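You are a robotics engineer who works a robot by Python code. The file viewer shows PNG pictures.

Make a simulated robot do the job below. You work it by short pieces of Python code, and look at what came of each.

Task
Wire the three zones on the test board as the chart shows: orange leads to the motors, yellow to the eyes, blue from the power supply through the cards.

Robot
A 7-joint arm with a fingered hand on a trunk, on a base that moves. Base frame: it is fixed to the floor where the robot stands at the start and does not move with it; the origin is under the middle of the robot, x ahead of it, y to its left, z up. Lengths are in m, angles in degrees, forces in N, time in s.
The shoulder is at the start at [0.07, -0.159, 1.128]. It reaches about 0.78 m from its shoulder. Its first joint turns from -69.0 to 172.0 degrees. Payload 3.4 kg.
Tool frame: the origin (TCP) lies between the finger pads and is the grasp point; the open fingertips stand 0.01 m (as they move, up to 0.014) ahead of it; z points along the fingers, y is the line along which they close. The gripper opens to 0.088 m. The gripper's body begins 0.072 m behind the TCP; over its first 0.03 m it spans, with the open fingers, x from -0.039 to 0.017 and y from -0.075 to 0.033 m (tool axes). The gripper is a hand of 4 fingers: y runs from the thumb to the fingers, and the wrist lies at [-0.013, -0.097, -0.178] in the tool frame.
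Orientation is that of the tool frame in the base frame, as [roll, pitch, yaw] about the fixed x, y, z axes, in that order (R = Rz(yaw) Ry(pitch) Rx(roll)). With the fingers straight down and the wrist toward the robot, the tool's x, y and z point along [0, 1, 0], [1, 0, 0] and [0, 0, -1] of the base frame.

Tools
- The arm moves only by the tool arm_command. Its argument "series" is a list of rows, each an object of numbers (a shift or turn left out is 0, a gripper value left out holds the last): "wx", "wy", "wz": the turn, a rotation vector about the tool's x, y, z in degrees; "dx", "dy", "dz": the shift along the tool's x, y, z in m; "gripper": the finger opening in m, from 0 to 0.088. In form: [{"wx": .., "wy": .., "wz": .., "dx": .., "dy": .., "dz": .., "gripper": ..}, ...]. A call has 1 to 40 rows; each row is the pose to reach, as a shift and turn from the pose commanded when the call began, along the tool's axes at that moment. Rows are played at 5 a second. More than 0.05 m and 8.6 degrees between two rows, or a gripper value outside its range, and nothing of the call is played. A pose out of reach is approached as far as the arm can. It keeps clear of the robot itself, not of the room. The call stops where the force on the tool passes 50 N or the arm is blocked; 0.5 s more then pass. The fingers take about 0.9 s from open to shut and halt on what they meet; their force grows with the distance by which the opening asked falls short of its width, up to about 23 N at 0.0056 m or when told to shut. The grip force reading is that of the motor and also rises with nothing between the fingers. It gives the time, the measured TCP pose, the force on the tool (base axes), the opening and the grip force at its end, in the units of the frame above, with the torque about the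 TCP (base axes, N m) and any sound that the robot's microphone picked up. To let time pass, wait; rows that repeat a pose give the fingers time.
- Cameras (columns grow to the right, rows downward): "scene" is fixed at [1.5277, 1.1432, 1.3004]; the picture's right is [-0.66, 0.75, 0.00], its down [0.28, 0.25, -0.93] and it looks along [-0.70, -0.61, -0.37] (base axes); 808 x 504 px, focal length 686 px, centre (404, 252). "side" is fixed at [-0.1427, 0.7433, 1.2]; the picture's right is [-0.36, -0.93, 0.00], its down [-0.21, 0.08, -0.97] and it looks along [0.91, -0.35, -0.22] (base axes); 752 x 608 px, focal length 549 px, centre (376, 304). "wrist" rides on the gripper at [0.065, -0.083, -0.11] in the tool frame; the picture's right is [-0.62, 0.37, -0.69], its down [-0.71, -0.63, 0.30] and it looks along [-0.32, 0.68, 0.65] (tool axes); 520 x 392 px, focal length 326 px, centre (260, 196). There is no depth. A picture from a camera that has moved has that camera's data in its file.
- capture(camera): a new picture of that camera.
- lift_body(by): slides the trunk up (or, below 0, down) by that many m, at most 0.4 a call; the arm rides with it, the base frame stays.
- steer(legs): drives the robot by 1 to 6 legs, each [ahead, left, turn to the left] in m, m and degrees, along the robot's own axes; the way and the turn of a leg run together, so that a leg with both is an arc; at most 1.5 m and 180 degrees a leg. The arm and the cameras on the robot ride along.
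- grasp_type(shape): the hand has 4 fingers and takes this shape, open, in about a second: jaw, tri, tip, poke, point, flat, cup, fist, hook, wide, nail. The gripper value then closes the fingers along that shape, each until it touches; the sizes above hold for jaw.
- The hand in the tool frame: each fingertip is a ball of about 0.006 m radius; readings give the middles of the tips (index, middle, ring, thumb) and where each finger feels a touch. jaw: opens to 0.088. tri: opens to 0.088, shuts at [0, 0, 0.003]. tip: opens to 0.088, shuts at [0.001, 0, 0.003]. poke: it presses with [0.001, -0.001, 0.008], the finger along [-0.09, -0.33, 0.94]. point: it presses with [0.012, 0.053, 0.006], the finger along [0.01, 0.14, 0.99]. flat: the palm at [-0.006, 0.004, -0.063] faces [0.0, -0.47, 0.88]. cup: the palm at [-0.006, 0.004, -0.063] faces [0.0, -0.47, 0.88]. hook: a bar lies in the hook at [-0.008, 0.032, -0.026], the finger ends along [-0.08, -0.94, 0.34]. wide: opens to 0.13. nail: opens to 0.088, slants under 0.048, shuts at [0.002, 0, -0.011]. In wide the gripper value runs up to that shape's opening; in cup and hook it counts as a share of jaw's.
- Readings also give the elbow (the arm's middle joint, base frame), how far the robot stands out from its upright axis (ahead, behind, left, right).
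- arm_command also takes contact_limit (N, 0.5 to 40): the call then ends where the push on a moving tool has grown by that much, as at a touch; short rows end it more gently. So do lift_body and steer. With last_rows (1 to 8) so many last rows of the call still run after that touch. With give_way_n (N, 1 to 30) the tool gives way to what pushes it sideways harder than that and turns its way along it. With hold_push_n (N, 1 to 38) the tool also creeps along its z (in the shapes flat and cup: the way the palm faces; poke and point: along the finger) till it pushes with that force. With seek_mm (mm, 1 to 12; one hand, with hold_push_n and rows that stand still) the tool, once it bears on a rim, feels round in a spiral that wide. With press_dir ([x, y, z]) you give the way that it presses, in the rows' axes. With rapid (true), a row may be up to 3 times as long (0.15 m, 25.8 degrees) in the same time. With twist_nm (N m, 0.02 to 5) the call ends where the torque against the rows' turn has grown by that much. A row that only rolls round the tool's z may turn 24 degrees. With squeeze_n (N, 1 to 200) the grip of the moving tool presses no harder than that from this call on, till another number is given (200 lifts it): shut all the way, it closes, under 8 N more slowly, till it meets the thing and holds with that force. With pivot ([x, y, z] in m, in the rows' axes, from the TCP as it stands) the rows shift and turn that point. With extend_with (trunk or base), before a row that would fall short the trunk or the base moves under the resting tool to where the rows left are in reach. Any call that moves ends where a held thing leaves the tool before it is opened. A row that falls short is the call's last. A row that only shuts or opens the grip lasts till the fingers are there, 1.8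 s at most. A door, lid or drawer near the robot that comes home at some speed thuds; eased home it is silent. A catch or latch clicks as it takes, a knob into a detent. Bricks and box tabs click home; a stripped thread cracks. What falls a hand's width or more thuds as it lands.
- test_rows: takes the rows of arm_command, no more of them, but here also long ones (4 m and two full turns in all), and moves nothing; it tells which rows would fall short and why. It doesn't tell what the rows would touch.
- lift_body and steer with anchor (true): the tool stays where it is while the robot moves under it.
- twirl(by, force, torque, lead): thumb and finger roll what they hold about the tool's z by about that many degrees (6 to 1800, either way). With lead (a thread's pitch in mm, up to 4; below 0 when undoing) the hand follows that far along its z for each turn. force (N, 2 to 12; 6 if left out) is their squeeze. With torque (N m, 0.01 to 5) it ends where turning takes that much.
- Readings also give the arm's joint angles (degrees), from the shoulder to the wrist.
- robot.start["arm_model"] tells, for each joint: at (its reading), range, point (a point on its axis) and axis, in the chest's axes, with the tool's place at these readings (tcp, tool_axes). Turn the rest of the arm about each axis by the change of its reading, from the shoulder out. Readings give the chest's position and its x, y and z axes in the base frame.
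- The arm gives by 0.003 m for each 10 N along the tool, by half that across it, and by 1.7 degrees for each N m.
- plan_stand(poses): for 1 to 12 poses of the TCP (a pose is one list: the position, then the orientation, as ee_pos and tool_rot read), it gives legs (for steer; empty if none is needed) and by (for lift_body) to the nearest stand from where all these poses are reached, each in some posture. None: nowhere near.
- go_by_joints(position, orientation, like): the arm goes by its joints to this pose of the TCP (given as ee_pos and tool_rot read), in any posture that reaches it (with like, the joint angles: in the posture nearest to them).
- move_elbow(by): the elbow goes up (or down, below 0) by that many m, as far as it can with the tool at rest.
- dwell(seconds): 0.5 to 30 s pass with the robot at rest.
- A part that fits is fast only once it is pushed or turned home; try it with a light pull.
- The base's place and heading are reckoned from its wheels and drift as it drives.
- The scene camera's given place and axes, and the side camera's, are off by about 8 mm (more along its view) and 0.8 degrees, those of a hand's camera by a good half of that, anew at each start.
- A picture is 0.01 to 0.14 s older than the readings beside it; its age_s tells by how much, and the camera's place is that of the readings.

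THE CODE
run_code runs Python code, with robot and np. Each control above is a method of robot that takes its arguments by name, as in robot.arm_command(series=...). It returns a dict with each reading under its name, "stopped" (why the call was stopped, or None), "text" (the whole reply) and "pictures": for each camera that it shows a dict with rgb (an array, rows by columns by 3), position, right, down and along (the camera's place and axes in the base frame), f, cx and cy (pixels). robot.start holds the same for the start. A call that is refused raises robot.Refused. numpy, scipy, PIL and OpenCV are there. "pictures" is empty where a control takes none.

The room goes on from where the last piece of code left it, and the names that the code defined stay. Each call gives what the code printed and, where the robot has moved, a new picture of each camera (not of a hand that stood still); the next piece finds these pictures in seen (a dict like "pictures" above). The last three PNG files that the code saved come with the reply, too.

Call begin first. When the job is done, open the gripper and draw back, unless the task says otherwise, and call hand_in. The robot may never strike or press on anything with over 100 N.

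Request:
begin()

```text
The code runs in /workdir/runs/start0.
time_s: 0.0
ee_pos: [0.5891, -0.1645, 0.8885]
tool_rot: [-179.8, -0.1, 90.1]
contact_force: [0.6, 0.2, -0.1]
torque: [-0.02, 0.03, 0.01]
gripper_width: 0.0874
gripper_force: 0.2
shape: jaw
fingertips: [[0.0054, 0.0493, 0.0015], [-0.009, 0.0504, 0.0028], [-0.0231, 0.0499, 0.0], [0.0, -0.0489, 0.0011]]
joint angles: [131.2, 2.9, -0.4, 95.9, -6.3, 1.8, 3.4]
elbow: [0.2989, -0.1716, 1.2891]
trunk travel left (down, up): [-0.75, 0.09]
robot x, y, heading: [-0.0004, 0.0027, -0.0]
stands out: [0.653, 0.225, 0.222, 0.222]
chest position: [0.0008, 0.0002, 1.1275]
chest axes: [[1.0, 0.0, -0.0009], [0.0, 1.0, 0.0009], [0.0009, -0.0009, 1.0]]
at 0 s; pictures: scene, wrist, side
```

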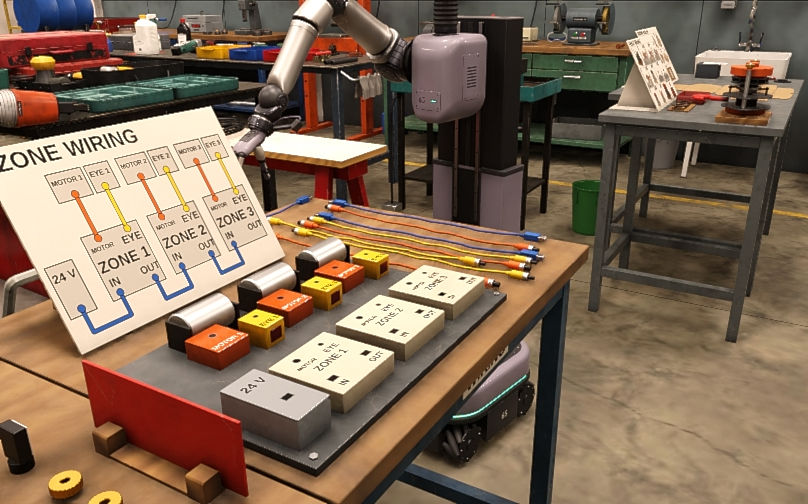

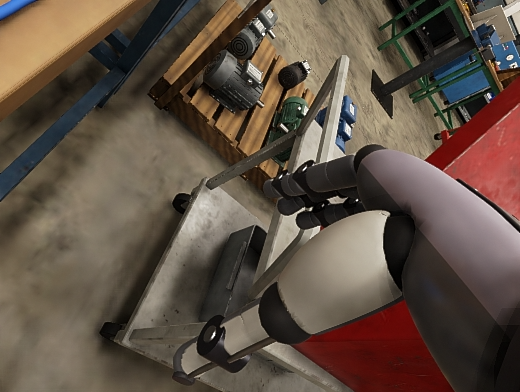

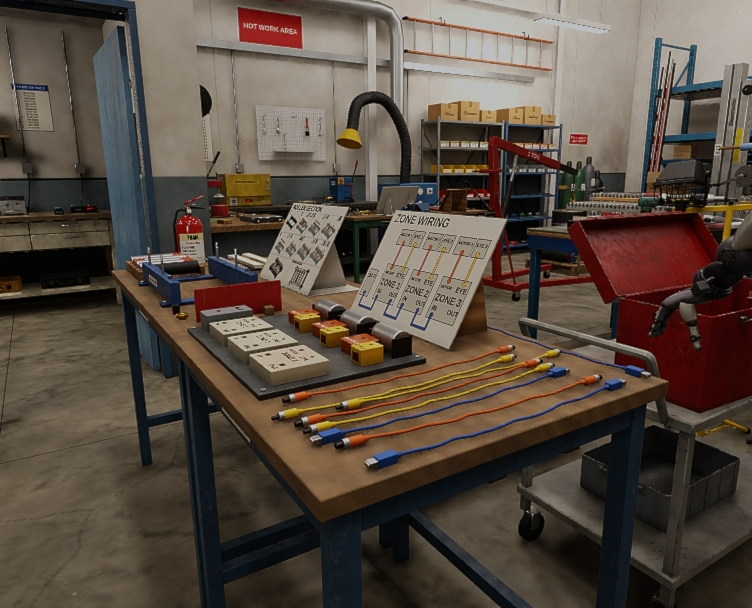

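```python
import numpy as np, cv2, json
from PIL import Image
S=robot.start
for k,v in S.items():
    if k not in('pictures','text'): print(k,v)
for c,p in S['pictures'].items():
    print(c,{k:v for k,v in p.items() if k!='rgb'})
def crop(p,box,s,name):
    im=Image.fromarray(p['rgb'] if isinstance(p,dict) else p).crop(box)
    im=im.resize((int(im.width*s),int(im.height*s)),Image.LANCZOS); im.save(name)
crop(S['pictures']['scene'],(130,170,600,490),3,'a.png')
crop(S['pictures']['side'],(170,280,680,490),3,'b.png')
crop(S['pictures']['scene'],(0,90,300,370),4,'c.png')
```

```text
stopped None
time_s 0.0
ee_pos [0.5891, -0.1645, 0.8885]
tool_rot [-179.8, -0.1, 90.1]
contact_force [0.6, 0.2, -0.1]
torque [-0.02, 0.03, 0.01]
gripper_width 0.0874
gripper_force 0.2
shape jaw
fingertips [[0.0054, 0.0493, 0.0015], [-0.009, 0.0504, 0.0028], [-0.0231, 0.0499, 0.0], [0.0, -0.0489, 0.0011]]
joint angles [131.2, 2.9, -0.4, 95.9, -6.3, 1.8, 3.4]
elbow [0.2989, -0.1716, 1.2891]
trunk travel left (down, up) [-0.75, 0.09]
robot x, y, heading [-0.0004, 0.0027, -0.0]
stands out [0.653, 0.225, 0.222, 0.222]
chest position [0.0008, 0.0002, 1.1275]
chest axes [[1.0, 0.0, -0.0009], [0.0, 1.0, 0.0009], [0.0009, -0.0009, 1.0]]
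arm_model {'at': [131.17, 2.93, -0.38, 95.93, -6.34, 1.78, 3.38], 'range': [[-66.0, 170.0], [-23.0, 147.0], [-147.0, 147.0], [2.0, 144.0], [-164.0, 164.0], [-115.0, 115.0], [-172.0, 172.0]], 'point': [[0.069, -0.0912, 0.0004], [0.069, -0.1578, 0.0005], [0.1321, -0.1621, 0.0557], [0.298, -0.1722, 0.1631], [0.3753, -0.1738, 0.1032], [0.4901, -0.1742, -0.0591], [0.5232, -0.1742, -0.103]], 'axis': [[0.0, -1.0, 0.0009], [0.6589, -0.0006, -0.7522], [0.7512, -0.0506, 0.6581], [0.0429, 0.9987, 0.0278], [0.5775, -0.0021, -0.8164], [0.0474, -0.9982, 0.0361], [0.6025, -0.0002, -0.7981]], 'slides': [False, False, False, False, False, False, False], 'tcp': [0.5871, -0.1617, -0.2368], 'tool_axes': [[-0.0003, 1.0, -0.0005], [1.0, 0.0003, 0.0008], [0.0008, -0.0005, -1.0]]}
scene {'position': array([1.5277, 1.1432, 1.3004]), 'right': array([-0.6624,  0.7491,  0.    ]), 'down': array([ 0.2782,  0.246 , -0.9285]), 'along': array([-0.6956, -0.615 , -0.3713]), 'f': 686.1, 'cx': 404.0, 'cy': 252.0, 'age_s': 0.028}
wrist {'position': array([ 0.5074, -0.0983,  0.9965]), 'right': array([ 0.3685, -0.6207,  0.692 ]), 'down': array([-0.6302, -0.7141, -0.305 ]), 'along': array([ 0.6835, -0.3238, -0.6543]), 'f': 325.6, 'cx': 260.0, 'cy': 196.0, 'age_s': 0.041}
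side {'position': array([-0.1427,  0.7433,  1.2   ]), 'right': array([-0.3627, -0.9319,  0.    ]), 'down': array([-0.2094,  0.0815, -0.9744]), 'along': array([ 0.9081, -0.3535, -0.2247]), 'f': 548.6, 'cx': 376.0, 'cy': 304.0, 'age_s': 0.037}
at 0 s; pictures: a.png, b.png, c.png
```

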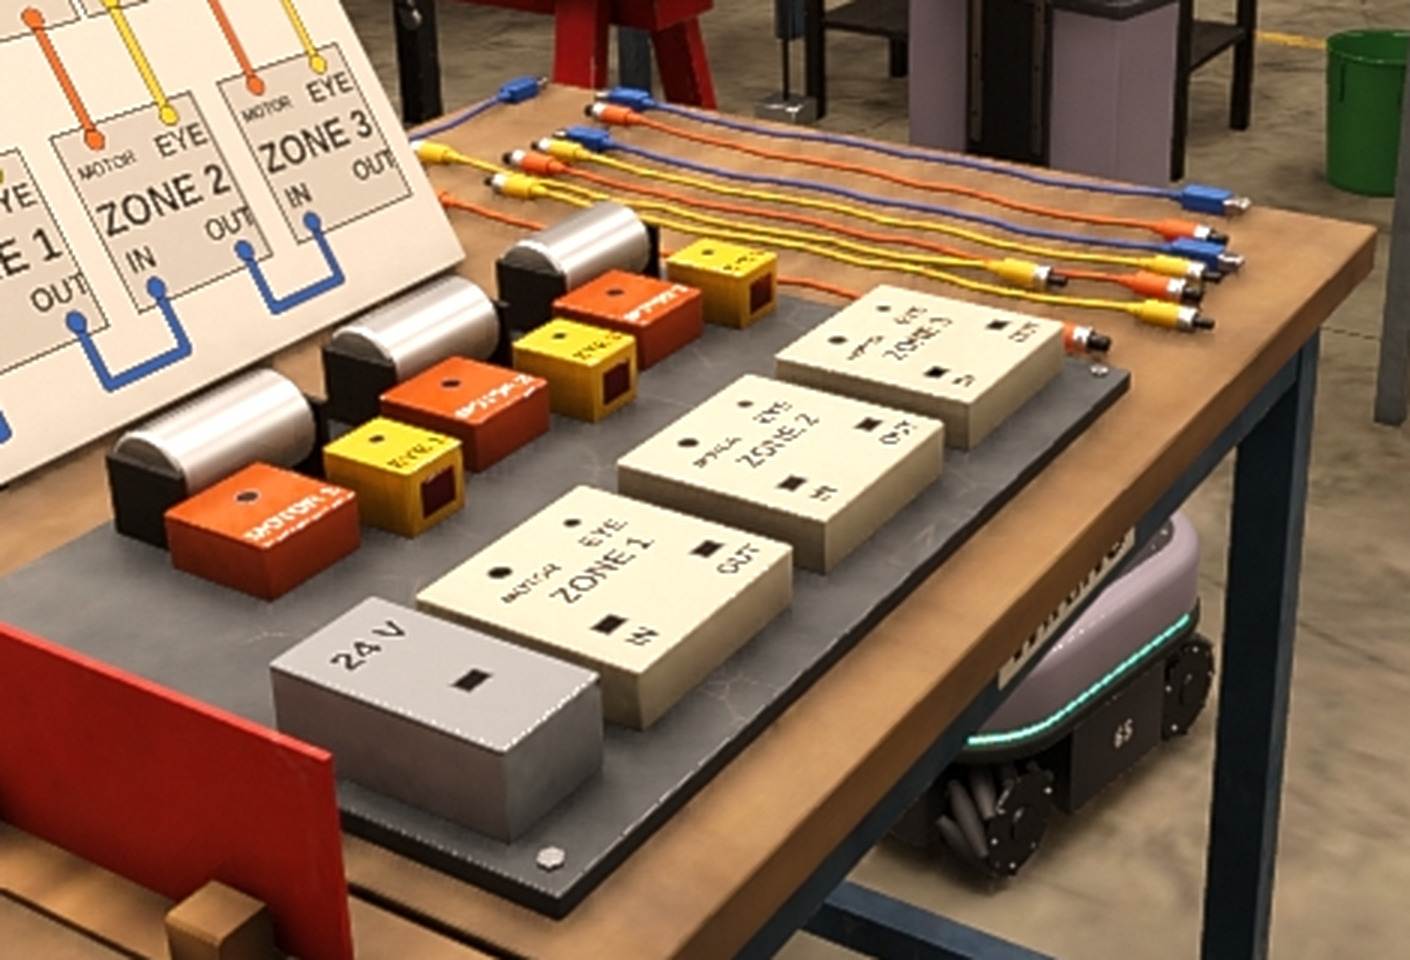

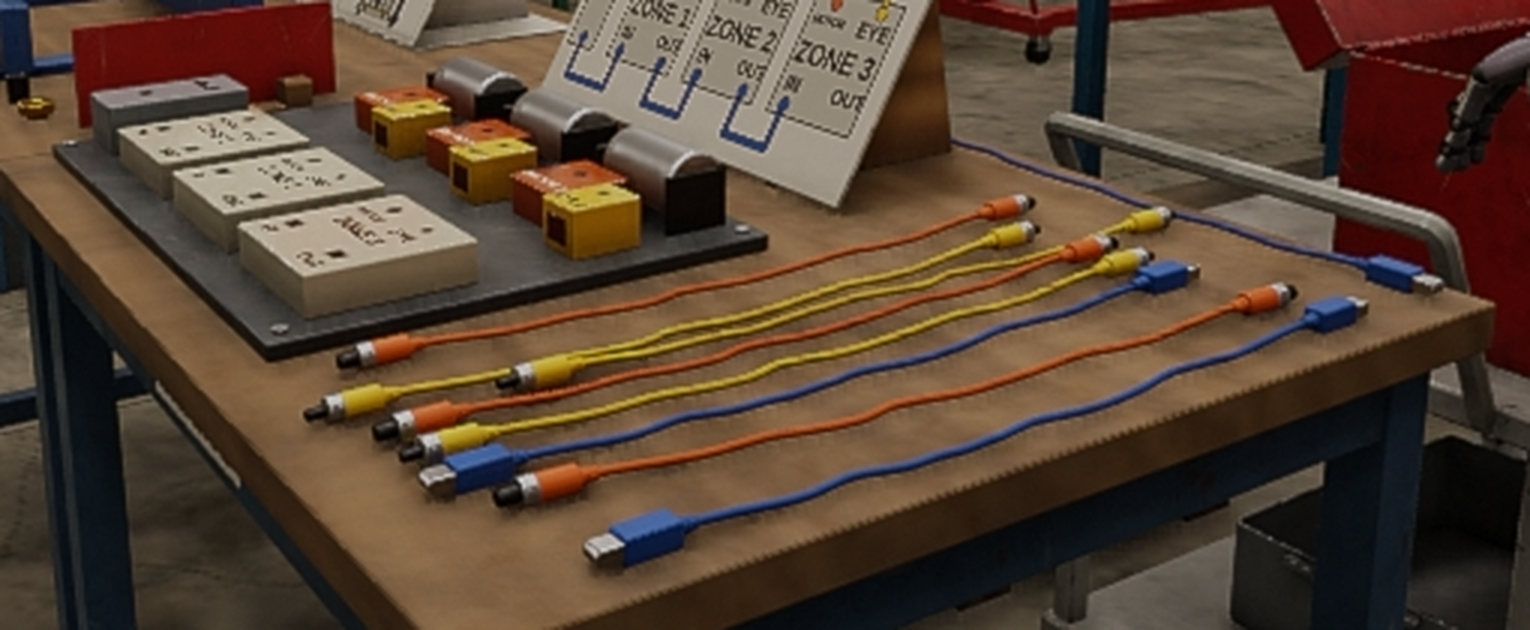

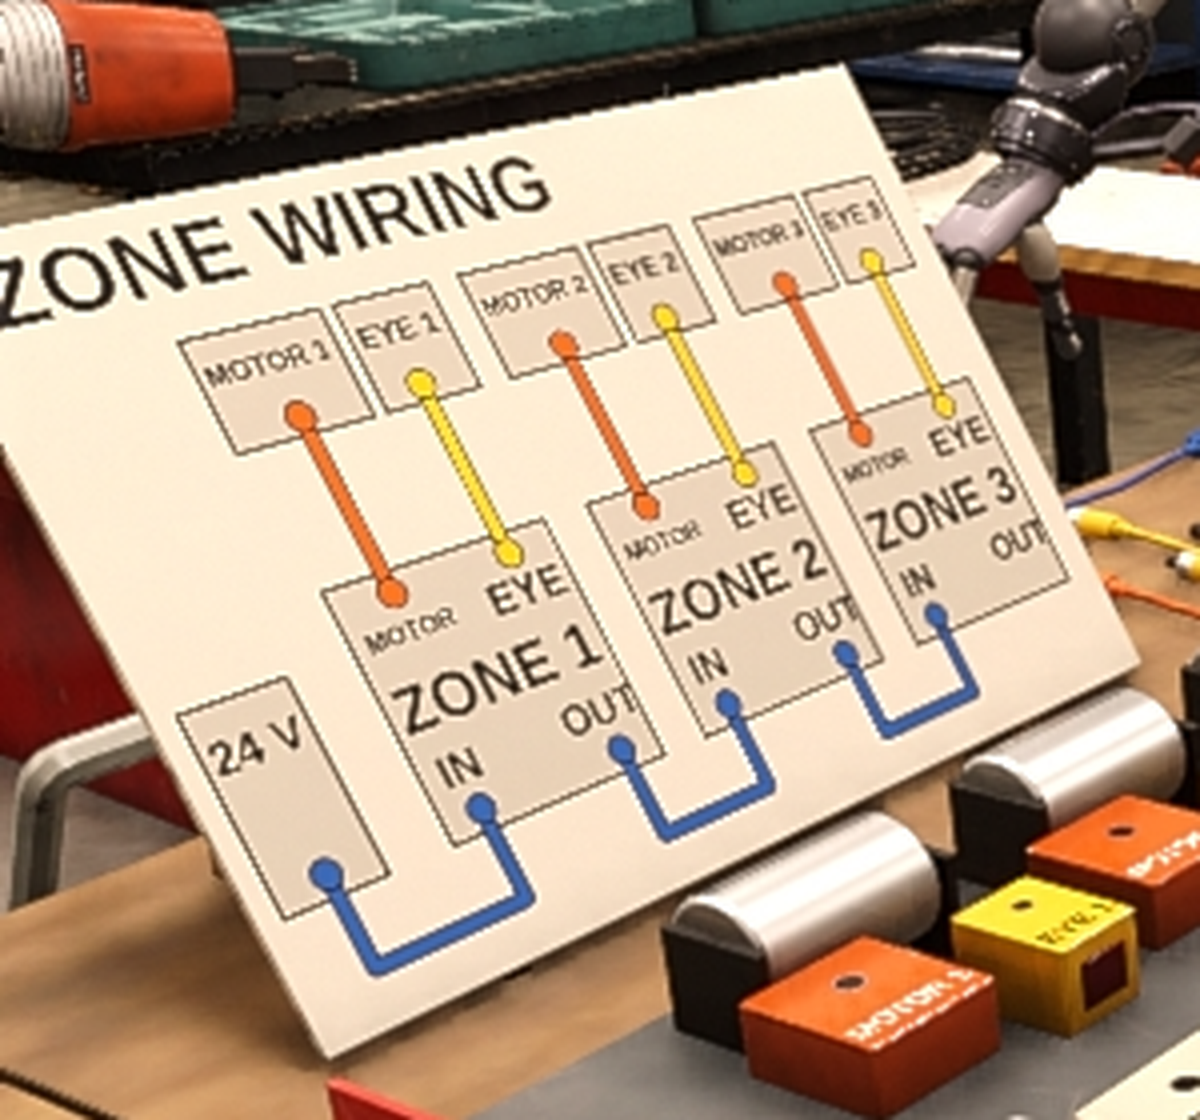

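```python
from scipy.spatial.transform import Rotation as Rot
def ray(p,u,v):
    d=np.array(p['along'])+np.array(p['right'])*(u-p['cx'])/p['f']+np.array(p['down'])*(v-p['cy'])/p['f']
    return np.array(p['position']),d/np.linalg.norm(d)
def tri(obs):
    A=np.zeros((3,3));b=np.zeros(3);rs=[]
    for p,u,v in obs:
        o,d=ray(p,u,v);M=np.eye(3)-np.outer(d,d);A+=M;b+=M@o;rs.append((o,M))
    x=np.linalg.solve(A,b)
    return x,[round(float(np.linalg.norm(M@(x-o))),4) for o,M in rs]
def onz(p,u,v,z):
    o,d=ray(p,u,v);return o+d*(z-o[2])/d[2]
def proj(p,X):
    d=np.array(X)-p['position'];z=d@p['along']
    return np.array([p['cx']+p['f']*(d@p['right'])/z,p['cy']+p['f']*(d@p['down'])/z])
np.set_printoptions(precision=4,suppress=True,linewidth=150)
sc=S['pictures']['scene'];sd=S['pictures']['side']
A=lambda u,v:(sc,130+u/3,170+v/3)
B=lambda u,v:(sd,170+u/3,280+v/3)
pts={'tablecorner_nearleft':(A(1376,228),(sd,320,502)),
'tablecorner_right':(A(550,85),B(1494,305)),
'screw':(A(1099,370),B(280,328)),
'screw2':(A(551,857),B(70,143)),
'z3out':(A(997,325),B(333,254)),
'z3eye':(A(883,308),B(429,230)),
'z3mot':(A(837,340),B(393,210)),
'24v':(A(472,680),B(147,93)),
'eye3':(A(710,252),B(601,192)),
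'blue1':(A(1207,198),B(648,536)),
'blue1b':(A(628,99),B(1333,314)),
'blue3':(A(520,90),B(1392,272)),
'chart_tr':((sc,211,107),(sd,504,218)),
'chart_br':((sc,285,257),(sd,449,349)),
}
for k,o in pts.items(): print(k,*tri(o))
print(onz(sd,113,271,0.76))
```

```text
tablecorner_nearleft [0.401  0.6042 0.8361] [0.0053, 0.0053]
tablecorner_right [ 0.5108 -0.0485  0.8361] [0.0195, 0.0195]
screw [0.7193 0.6123 0.8542] [0.0063, 0.0063]
screw2 [1.164  0.6959 0.8551] [0.0046, 0.0046]
z3out [0.7554 0.5739 0.8804] [0.0061, 0.0061]
z3eye [0.7736 0.5129 0.88  ] [0.0079, 0.0079]
z3mot [0.8208 0.523  0.8802] [0.0072, 0.0072]
24v [1.1474 0.6375 0.8925] [0.0058, 0.0058]
eye3 [0.7847 0.3986 0.886 ] [0.0094, 0.0094]
blue1 [0.4437 0.5065 0.8465] [0.0077, 0.0077]
blue1b [0.5249 0.0568 0.8452] [0.0147, 0.0147]
blue3 [ 0.5612 -0.0236  0.8457] [0.0163, 0.0163]
chart_tr [0.8389 0.0771 1.1029] [0.0149, 0.0149]
chart_br [0.8114 0.2162 0.8434] [0.0131, 0.0131]
[2.7571 0.9774 0.76  ]
at 0 s; pictures: none, as the robot has not moved
```

```python
import time,datetime
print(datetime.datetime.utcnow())
for n,(u,v) in {'greyleg1':(592,310),'greyleg2':(731,341),'greyleg3':(756,262),'bin':(586,234),'blueleg':(545,504)}.items(): print(n,onz(sc,u,v,0))
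for n,(u,v) in {'leg':(146,465),'leg2':(395,560),'cartwheel':(530,541)}.items(): print(n,onz(sd,u,v,0))
for sh in ['tri','tip','nail']:
    r=robot.grasp_type(shape=sh); print(sh,r['fingertips'],r['gripper_width'])
    for g in [0.03,0.014,0.0]:
        r=robot.arm_command(series=[{'gripper':g}]*2); print(g,r['fingertips'],r['gripper_width'])
        if g==0.014: Image.fromarray(r['pictures']['wrist']['rgb']).resize((1040,784),Image.LANCZOS).save(sh+'.png')
print(r['text'])
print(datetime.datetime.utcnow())
```

```text
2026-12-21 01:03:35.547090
greyleg1 [-0.9401  0.0187  0.    ]
greyleg2 [-1.0512  0.5454  0.    ]
greyleg3 [-1.9575  0.3758  0.    ]
bin [-1.7655 -0.4413  0.    ]
blueleg [0.1959 0.4665 0.    ]
leg [2.2042 0.8869 0.    ]
leg2 [1.2665 0.1291 0.    ]
cartwheel [ 1.1877 -0.3345  0.    ]
tri [[0.0074, 0.0489, 0.0012], [-0.0074, 0.0498, 0.0025], [-0.0211, -0.0065, -0.0419], [0.0, -0.0489, 0.0011]] 0.0864
0.03 [[0.0068, 0.0209, 0.0037], [-0.0071, 0.021, 0.003], [-0.0213, -0.0059, -0.0464], [0.0, -0.0224, 0.0035]] 0.0282
0.014 [[0.008, 0.0123, 0.0042], [-0.0073, 0.013, 0.003], [-0.0208, -0.0059, -0.0477], [0.0, -0.012, 0.0034]] 0.0111
Traceback (most recent call last):
  File "code3", line 10, in <module>
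    if g==0.014: Image.fromarray(r['pictures']['wrist']['rgb']).resize((1040,784),Image.LANCZOS).save(sh+'.png')
                                 ~~~~~~~~~~~~~^^^^^^^^^
KeyError: 'wrist'
at 5 s; pictures: scene, wrist, side
```

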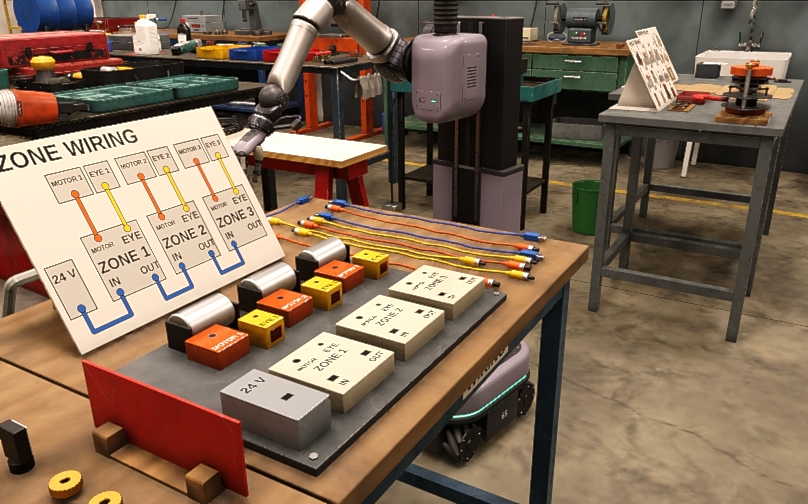

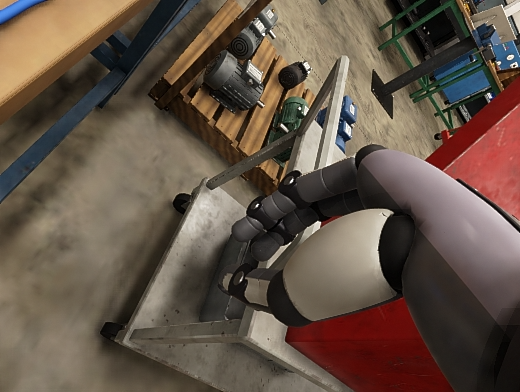

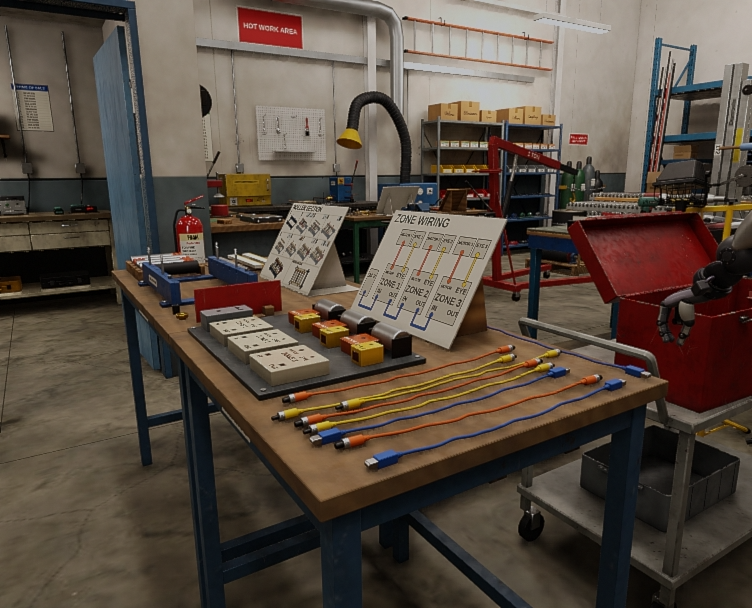

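```python
print(r['text']); print(r.keys())
def cap(c='wrist'):
    return robot.capture(camera=c)['pictures'][c]
ims=[]
for sh in ['tip','nail']:
    r=robot.grasp_type(shape=sh); print(sh,r['fingertips'],r['gripper_width'])
    for g in [0.03,0.014,0.0]:
        r=robot.arm_command(series=[{'gripper':g}]*2); print(g,r['fingertips'],r['gripper_width'])
        if g==0.014: ims.append(cap()['rgb'])
Image.fromarray(np.hstack(ims)).resize((1560,588),Image.LANCZOS).save('a.png')
r=robot.grasp_type(shape='tri')
r=robot.capture(camera='wrist');print(r['text'],r.keys())
```

```text
time_s: 4.5
ee_pos: [0.5876, -0.1623, 0.8908]
tool_rot: [-179.8, -0.1, 90.1]
contact_force: [0.1, 0.8, -0.8]
mean force: [0.05, -0.07, -0.36]
torque: [0.0, 0.01, -0.01]
gripper_width: 0.0111
gripper_force: 0.1
shape: tri
fingertips: [[0.008, 0.0123, 0.0042], [-0.0073, 0.013, 0.003], [-0.0208, -0.0059, -0.0477], [0.0, -0.012, 0.0034]]
joint angles: [131.4, 2.9, -0.3, 96.1, -6.3, 1.6, 3.4]
elbow: [0.295, -0.1727, 1.2905]
joints allow a turn about the tool's z of: [20.0, -110.0]
trunk travel left (down, up): [-0.75, 0.09]
robot x, y, heading: [-0.0004, 0.0027, -0.0]
stands out: [0.634, 0.225, 0.222, 0.222]
chest position: [0.0008, 0.0002, 1.1275]
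chest axes: [[1.0, 0.0, -0.0009], [0.0, 1.0, 0.0009], [0.0009, -0.0009, 1.0]]
dict_keys(['stopped', 'text', 'time_s', 'ee_pos', 'tool_rot', 'contact_force', 'mean force', 'torque', 'gripper_width', 'gripper_force', 'shape', 'fingertips', 'joint angles', 'elbow', "joints allow a turn about the tool's z of", 'trunk travel left (down, up)', 'robot x, y, heading', 'stands out', 'chest position', 'chest axes', 'pictures'])
tip [[0.0015, 0.0477, 0.0029], [-0.0067, -0.0026, -0.0382], [-0.0208, -0.0059, -0.0477], [0.0001, -0.0493, 0.0011]] 0.0789
0.03 [[0.0011, 0.0202, 0.0035], [-0.0069, -0.0034, -0.0385], [-0.0208, -0.0059, -0.0477], [0.0003, -0.0211, 0.0024]] 0.0306
0.014 [[0.0001, 0.0124, 0.0042], [-0.0067, -0.0035, -0.0394], [-0.0208, -0.0059, -0.0477], [-0.0001, -0.0143, 0.0032]] 0.0122
0.0 [[0.0014, 0.0002, 0.0012], [-0.0067, -0.0028, -0.0428], [-0.0212, -0.006, -0.0486], [-0.0044, -0.0037, 0.0025]] 0.0
nail [[0.0004, 0.0481, 0.0022], [-0.0071, -0.0033, -0.0405], [-0.021, -0.0063, -0.0467], [-0.0006, -0.0479, 0.0019]] 0.078
0.03 [[0.0011, 0.0211, -0.0091], [-0.007, -0.0033, -0.0385], [-0.021, -0.0063, -0.0467], [0.0006, -0.0211, -0.0121]] 0.03
0.014 [[0.0024, 0.0126, -0.0103], [-0.007, -0.0033, -0.0385], [-0.0208, -0.0061, -0.0457], [0.0022, -0.0126, -0.0111]] 0.0136
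0.0 [[0.0035, 0.0017, -0.0108], [-0.007, -0.0028, -0.0431], [-0.0209, -0.006, -0.0503], [0.0007, -0.0056, -0.0119]] 0.0004
taken dict_keys(['stopped', 'text', 'taken', 'pictures'])
at 17 s; pictures: scene, wrist, side, a.png
```

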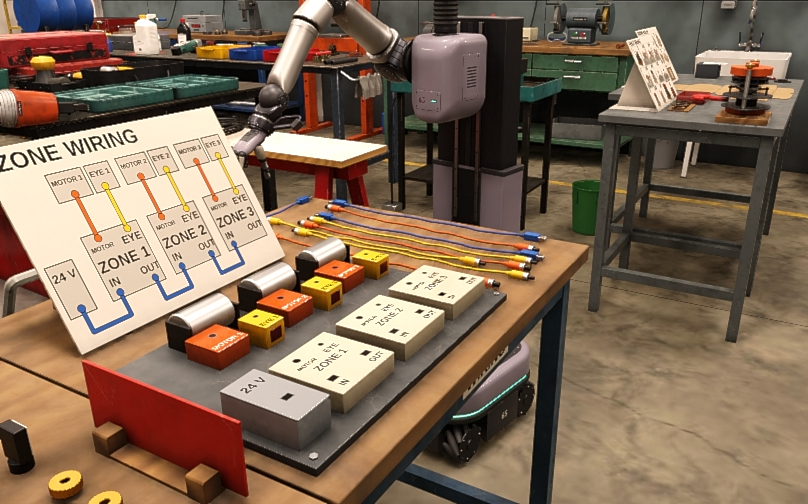

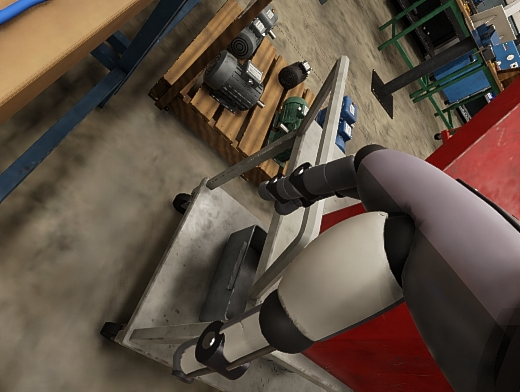

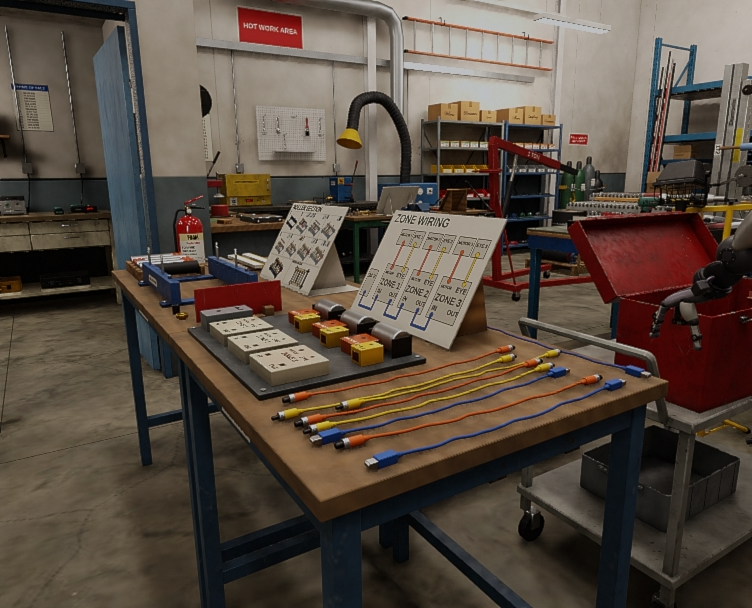

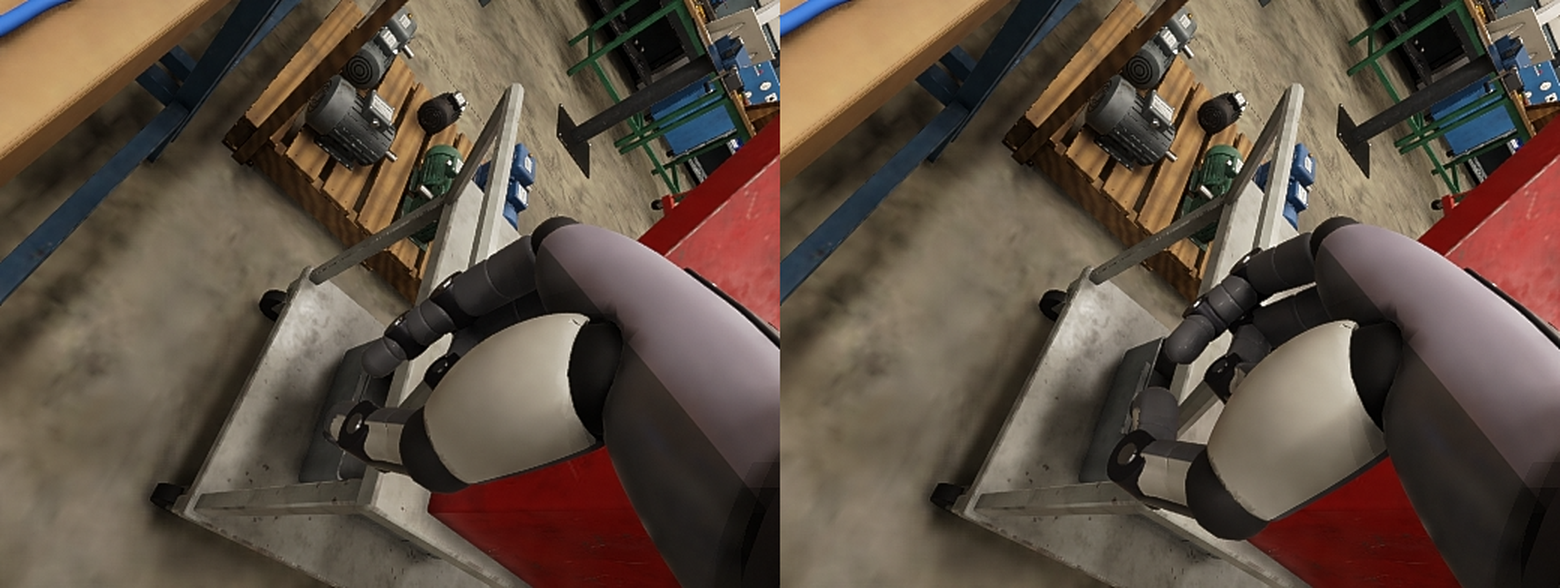

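```python
lib = r'''
import numpy as np, cv2, pickle
from PIL import Image, ImageDraw
from scipy.spatial.transform import Rotation as Rot
from scipy.optimize import least_squares
class St: pass
st=St(); st.r=None; st.log=[]
def upd(r):
    if 'ee_pos' in r: st.r=r
    return r
def pose(r=None):
    r=r or st.r
    return np.array(r['ee_pos'],float),Rot.from_euler('xyz',r['tool_rot'],degrees=True).as_matrix()
def rpy(R): return [float(a) for a in Rot.from_matrix(R).as_euler('xyz',degrees=True)]
def rv(axis,deg):
    a=np.array(axis,float);return Rot.from_rotvec(a/np.linalg.norm(a)*np.radians(deg)).as_matrix()
def unit(a):
    a=np.array(a,float);return a/np.linalg.norm(a)
def ang(R1,R2): return np.degrees(Rot.from_matrix(R1.T@R2).magnitude())
def row(p0,R0,p,R,g=None):
    d=R0.T@(np.array(p)-p0);w=np.degrees(Rot.from_matrix(R0.T@R).as_rotvec())
    o=dict(dx=float(d[0]),dy=float(d[1]),dz=float(d[2]),wx=float(w[0]),wy=float(w[1]),wz=float(w[2]))
    if g is not None:o['gripper']=float(g)
    return o
def interp(p0,R0,p1,R1,step=0.03,astep=6):
    w=Rot.from_matrix(R0.T@R1).as_rotvec()
    n=int(max(1,np.ceil(np.linalg.norm(p1-p0)/step),np.ceil(np.degrees(np.linalg.norm(w))/astep)))
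    return [(p0+(p1-p0)*k/n,R0@Rot.from_rotvec(w*k/n).as_matrix()) for k in range(1,n+1)]
def brief(r=None,tag=''):
    r=r or st.r
    ex={k:v for k,v in r.items() if k not in('stopped','text','time_s','ee_pos','tool_rot','contact_force','torque','gripper_width','gripper_force','shape','fingertips','joint angles','elbow',"joints allow a turn about the tool's z of",'trunk travel left (down, up)','robot x, y, heading','stands out','chest position','chest axes','pictures')}
    print(tag,'p',r['ee_pos'],r['tool_rot'],'F',r['contact_force'],'w',r['gripper_width'],r['gripper_force'],'q',[int(round(a)) for a in r['joint angles']],('STOP:'+str(r['stopped'])) if r['stopped'] else '',ex if ex else '')
def cmd(rows,**kw): return upd(robot.arm_command(series=rows,**kw))
def path(wps,step=0.03,astep=6,g=None,**kw):
    p0,R0=pose();P=[];a,Ra=p0,R0
    for p,R in wps:
        p=a if p is None else np.array(p,float);R=Ra if R is None else R
        P+=interp(a,Ra,p,R,step,astep);a,Ra=p,R
    while P:
        ch,P=P[:40],P[40:]
        r=cmd([row(p0,R0,p,R,g) for p,R in ch],**kw)
        if r['stopped']: break
        p0,R0=ch[-1]
    return r
def move(p=None,R=None,**kw): return path([(p,R)],**kw)
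def rel(d,**kw):
    p,R=pose();return move(p+np.array(d,float),R,**kw)
def test(wps):
    p0,R0=pose()
    return robot.test_rows(series=[row(p0,R0,np.array(p,float),R) for p,R in wps])['text']
def grip(g,n=1,**kw): return cmd([{'gripper':float(g)}]*n,**kw)
def cap(c='wrist'):
    p=robot.capture(camera=c)['pictures'][c]
    if st.r is not None: p['ee']=pose();p['base']=st.r['robot x, y, heading']
    return p
AM=robot.start['arm_model']
_at=np.array(AM['at']);_pt=np.array(AM['point']);_ax=np.array([unit(a) for a in AM['axis']]);QR=np.array(AM['range'])
_R0=np.array(AM['tool_axes']).T;_p0=np.array(AM['tcp'])
def fk(q,full=False):
    R=np.eye(3);t=np.zeros(3);pts=[];axs=[]
    for i in range(7):
        pts.append(R@_pt[i]+t);axs.append(R@_ax[i])
        a=_ax[i];th=np.radians(q[i]-_at[i]);K=np.array([[0,-a[2],a[1]],[a[2],0,-a[0]],[-a[1],a[0],0]])
        Ri=np.eye(3)+np.sin(th)*K+(1-np.cos(th))*K@K
        t=t+R@(_pt[i]-Ri@_pt[i]);R=R@Ri
    if full: return R@_p0+t,R@_R0,np.array(pts),np.array(axs)
    return R@_p0+t,R@_R0
def chest(r=None):
    r=r or st.r
    return np.array(r['chest position']),np.array(r['chest axes']).T
'''
open('lib1.py','w').write(lib);exec(lib)
r=upd(robot.dwell(seconds=0.5));brief()
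print(fk(r['joint angles'])[0]+chest()[0])
r=upd(robot.lift_body(by=0.08));brief()
p,R=pose()
r=move([0.50,-0.16,1.12],R);brief()
```

```text
p [0.5876, -0.1623, 0.8908] [-179.8, -0.1, 90.1] F [-0.3, -0.5, 0.6] w 0.0818 0.1 q [131, 3, 0, 96, -6, 2, 3]  {'mean force': [-0.35, -0.06, 0.05]}
[ 0.5871 -0.1606  0.8917]
 p [0.5871, -0.1627, 0.9693] [-179.8, -0.1, 90.1] F [-0.1, 0.5, -0.5] w 0.0818 0.0 q [132, 3, 0, 96, -6, 2, 3]  
 p [0.5033, -0.1605, 1.1215] [-179.9, -0.1, 90.1] F [-0.3, -0.5, -0.1] w 0.0818 0.1 q [166, 3, -1, 117, -6, -12, 3]
at 24 s; pictures: scene, wrist, side
```

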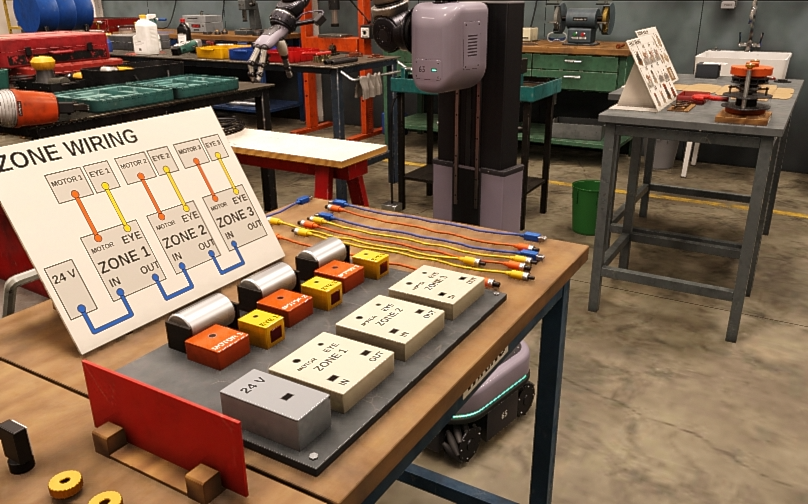

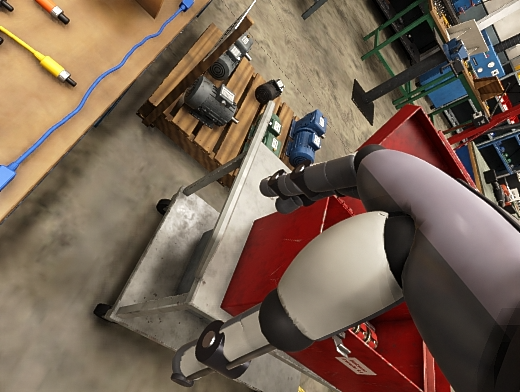

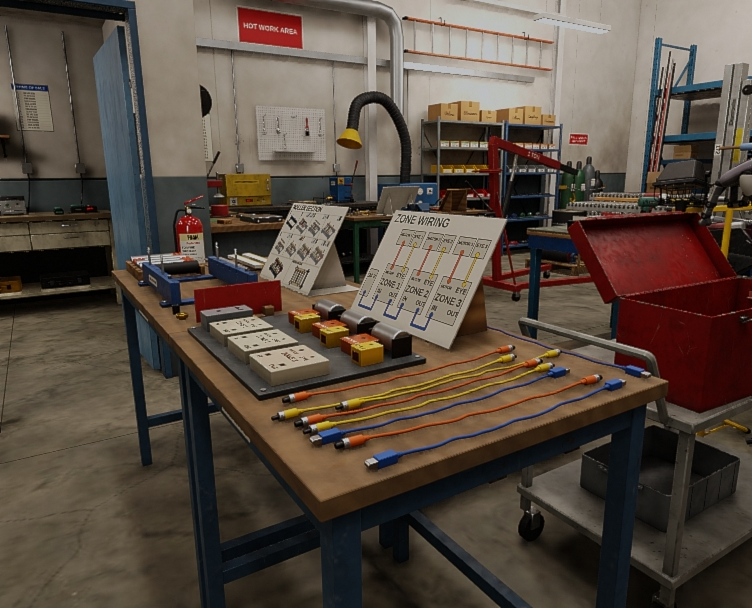

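```python
r=upd(robot.steer(legs=[[0,0.42,0],[0.06,0,10]]));brief();print(r['robot x, y, heading'],r['chest position'])
CAMP=np.array([0.065,-0.083,-0.11])
w=cap();p,R=pose()
CR=R.T@np.array([w['right'],w['down'],w['along']]).T;print(CR,R.T@(w['position']-p))
def lookpose(campos,along,updir):
    z=unit(along);y=-(np.array(updir,float)-z*(z@np.array(updir,float)));y=unit(y);x=np.cross(y,z)
    Rc=np.array([x,y,z]).T
    U,_,Vt=np.linalg.svd(CR);R=Rc@(U@Vt).T
    return np.array(campos)-R@CAMP,R
O=np.array([0.401,0.604,0]);es=unit([0.983,0.183,0]);et=np.array([es[1],-es[0],0]);ez=np.array([0,0,1.])
def T(s,t,z): return O+s*es+t*et+z*ez
for a in range(-180,180,30):
    pp,RR=lookpose(T(0.1,0.15,1.15),[0,0,-1],rv(ez,a)@es)
    print(a,pp,ang(R,RR),test([(pp,RR)])[:200])
```

```text
p [0.5793, 0.377, 1.1198] [179.9, -0.2, 101.6] F [-0.3, -0.2, 0.6] w 0.0818 0.1 q [166, 3, -1, 117, -6, -12, 3]  
[0.0589, 0.4338, 11.6] [0.057, 0.4325, 1.2049]
[[-0.6193 -0.7142 -0.3263]
 [ 0.3698 -0.6318  0.6811]
 [-0.6927  0.3012  0.6555]] [ 0.0672 -0.0816 -0.1128]
-180 [0.5544 0.4746 1.0002] 142.07125643238183 every row is in reach
fingertips at the last pose, as now bent (base frame): [[0.518, 0.48, 0.969], [0.527, 0.49, 0.963], [0.551, 0.518, 1.029], [0.59, 0.462, 1.035]]
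-150 [0.5508 0.4885 1.0002] 169.215064547204 every row is in reach
fingertips at the last pose, as now bent (base frame): [[0.517, 0.475, 0.969], [0.519, 0.489, 0.963], [0.527, 0.525, 1.029], [0.588, 0.495, 1.035]]
-120 [0.5407 0.4986 1.0002] 163.5072879096298 would fall short: row 1 (row 1: joint 6, 7 at its end (1 is at the shoulder); short by 0.068 m and 63.0 degrees; another posture of the arm reaches the last pose; with extend_with the robot looks for 
-90 [0.527  0.5024 1.0002] 136.43770613482798 would fall short: row 1 (row 1: the arm would meet the robot's body; short by 0.033 m and 25.0 degrees; another posture of the arm reaches the last pose; with extend_with the robot looks for a place f
-60 [0.5131 0.4988 1.0002] 110.02361205339314 every row is in reach
fingertips at the last pose, as now bent (base frame): [[0.527, 0.466, 0.969], [0.513, 0.468, 0.963], [0.477, 0.475, 1.029], [0.507, 0.537, 1.035]]
-30 [0.503  0.4888 1.0002] 85.10191566936736 every row is in reach
fingertips at the last pose, as now bent (base frame): [[0.531, 0.467, 0.969], [0.519, 0.462, 0.963], [0.484, 0.451, 1.029], [0.479, 0.519, 1.036]]
0 [0.4992 0.475  1.0002] 63.632876033364624 every row is in reach
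fingertips at the last pose, as now bent (base frame): [[0.535, 0.47, 0.969], [0.526, 0.46, 0.963], [0.502, 0.433, 1.029], [0.464, 0.489, 1.036]]
30 [0.5028 0.4612 1.0002] 50.38082509120226 every row is in reach
fingertips at the last pose, as now bent (base frame): [[0.536, 0.475, 0.969], [0.534, 0.462, 0.963], [0.527, 0.426, 1.029], [0.465, 0.456, 1.036]]
60 [0.5128 0.451  1.0002] 52.10609996451077 every row is in reach
fingertips at the last pose, as now bent (base frame): [[0.535, 0.48, 0.969], [0.54, 0.467, 0.963], [0.551, 0.433, 1.029], [0.483, 0.427, 1.036]]
90 [0.5266 0.4472 1.0002] 67.66812143109387 every row is in reach
fingertips at the last pose, as now bent (base frame): [[0.531, 0.483, 0.969], [0.542, 0.475, 0.963], [0.569, 0.451, 1.029], [0.513, 0.412, 1.036]]
120 [0.5404 0.4508 1.0002] 90.12876073660112 every row is in reach
fingertips at the last pose, as now bent (base frame): [[0.526, 0.485, 0.969], [0.54, 0.483, 0.963], [0.576, 0.475, 1.029], [0.547, 0.414, 1.036]]
150 [0.5506 0.4609 1.0002] 115.4699892985518 every row is in reach
fingertips at the last pose, as now bent (base frame): [[0.522, 0.483, 0.969], [0.534, 0.488, 0.963], [0.569, 0.5, 1.029], [0.575, 0.432, 1.036]]
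at 31 s; pictures: scene, wrist, side
```

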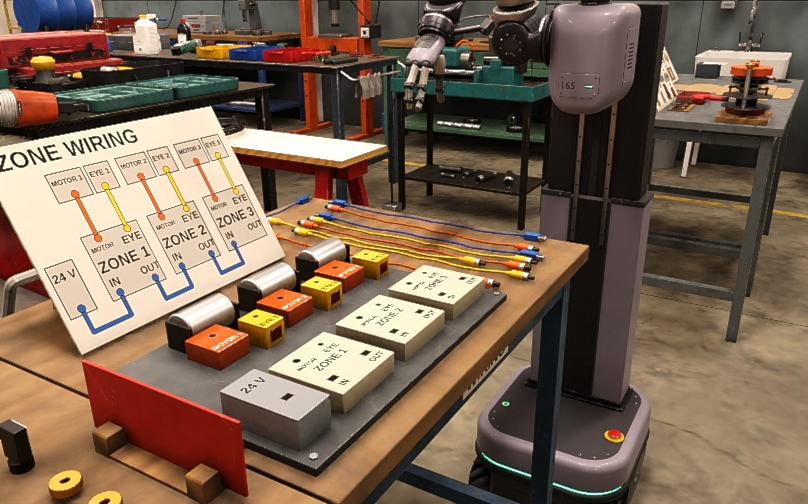

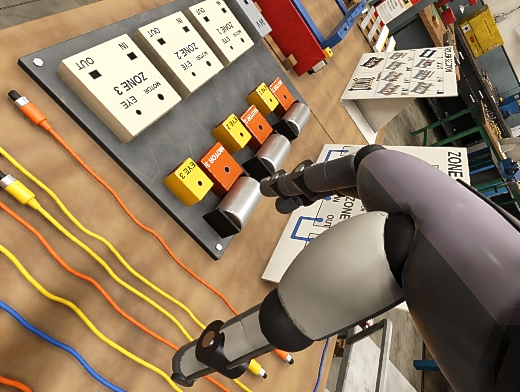

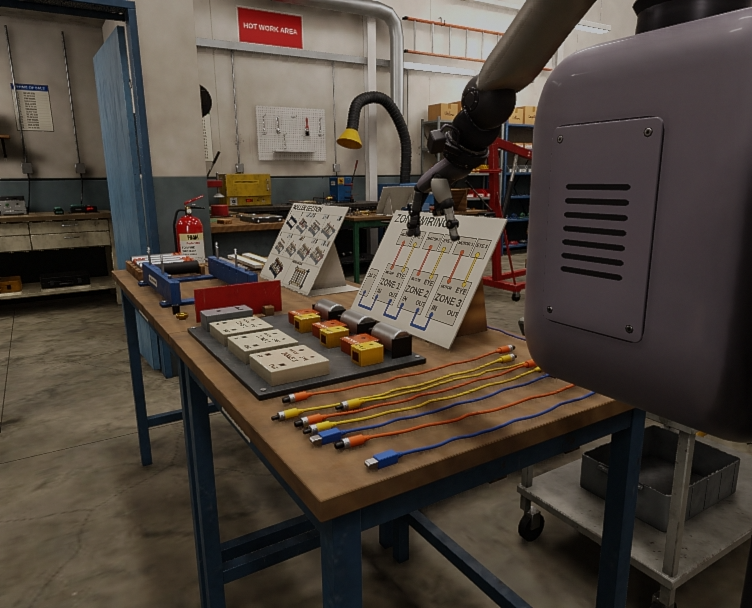

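```python
def show(ps,name='a.png',s=1.5,cols=2):
    ims=[p['rgb'] if isinstance(p,dict) else p for p in ps]
    while len(ims)%cols and len(ims)>cols: ims.append(np.zeros_like(ims[0]))
    im=np.vstack([np.hstack(ims[i:i+cols]) for i in range(0,len(ims),cols)])
    Image.fromarray(im).resize((int(im.shape[1]*s),int(im.shape[0]*s)),Image.LANCZOS).save(name)
upd(robot.grasp_type(shape='tip'));grip(0.02)
P1=[]
for (s,t,z) in [(0.12,0.20,1.15),(0.10,0.16,1.06),(0.16,0.16,1.06),(0.14,0.54,1.10)]:
    pp,RR=lookpose(T(s,t,z),[0,0,-1],rv(ez,45)@es)
    r=move(pp,RR);brief()
    w=cap();P1.append(w);p,R=pose();print(R.T@(w['position']-p),Rot.from_matrix(CR.T@R.T@np.array([w['right'],w['down'],w['along']]).T).as_rotvec()*57.3)
show(P1)
```

```text
p [0.5354, 0.4093, 0.9989] [-133.6, -19.0, 96.4] F [0.2, -1.0, 1.5] w 0.0201 0.1 q [131, 16, 9, 88, 1, -53, -2]  
[ 0.0651 -0.0828 -0.1095] [0.2668 0.0161 0.1028]
 p [0.5096, 0.4462, 0.9121] [-133.8, -19.2, 96.4] F [0.0, -0.5, -0.4] w 0.0201 0.1 q [119, 13, 13, 90, 3, -40, -2]  
[ 0.0658 -0.081  -0.109 ] [0.0434 0.0547 0.1176]
 p [0.5682, 0.4566, 0.9102] [-133.9, -18.7, 96.6] F [0.3, 0.0, 0.4] w 0.0201 0.0 q [111, 10, 14, 69, 3, -51, -1]  
[ 0.0653 -0.0832 -0.1096] [0.2055 0.0798 0.3284]
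 p [0.6106, 0.1289, 0.9442] [-134.2, -19.1, 96.5] F [0.1, -0.7, -0.5] w 0.0201 0.1 q [86, 36, 12, 10, 2, -94, -32]  {'out of reach, approached as far as the arm can': 'row 12 (row 12: the arm is stretched; short by 0.02 m and 0.0 degrees)'}
[ 0.0676 -0.0829 -0.1105] [ 0.049  -0.0098  0.1664]
at 43 s; pictures: scene, wrist, side, a.png
```

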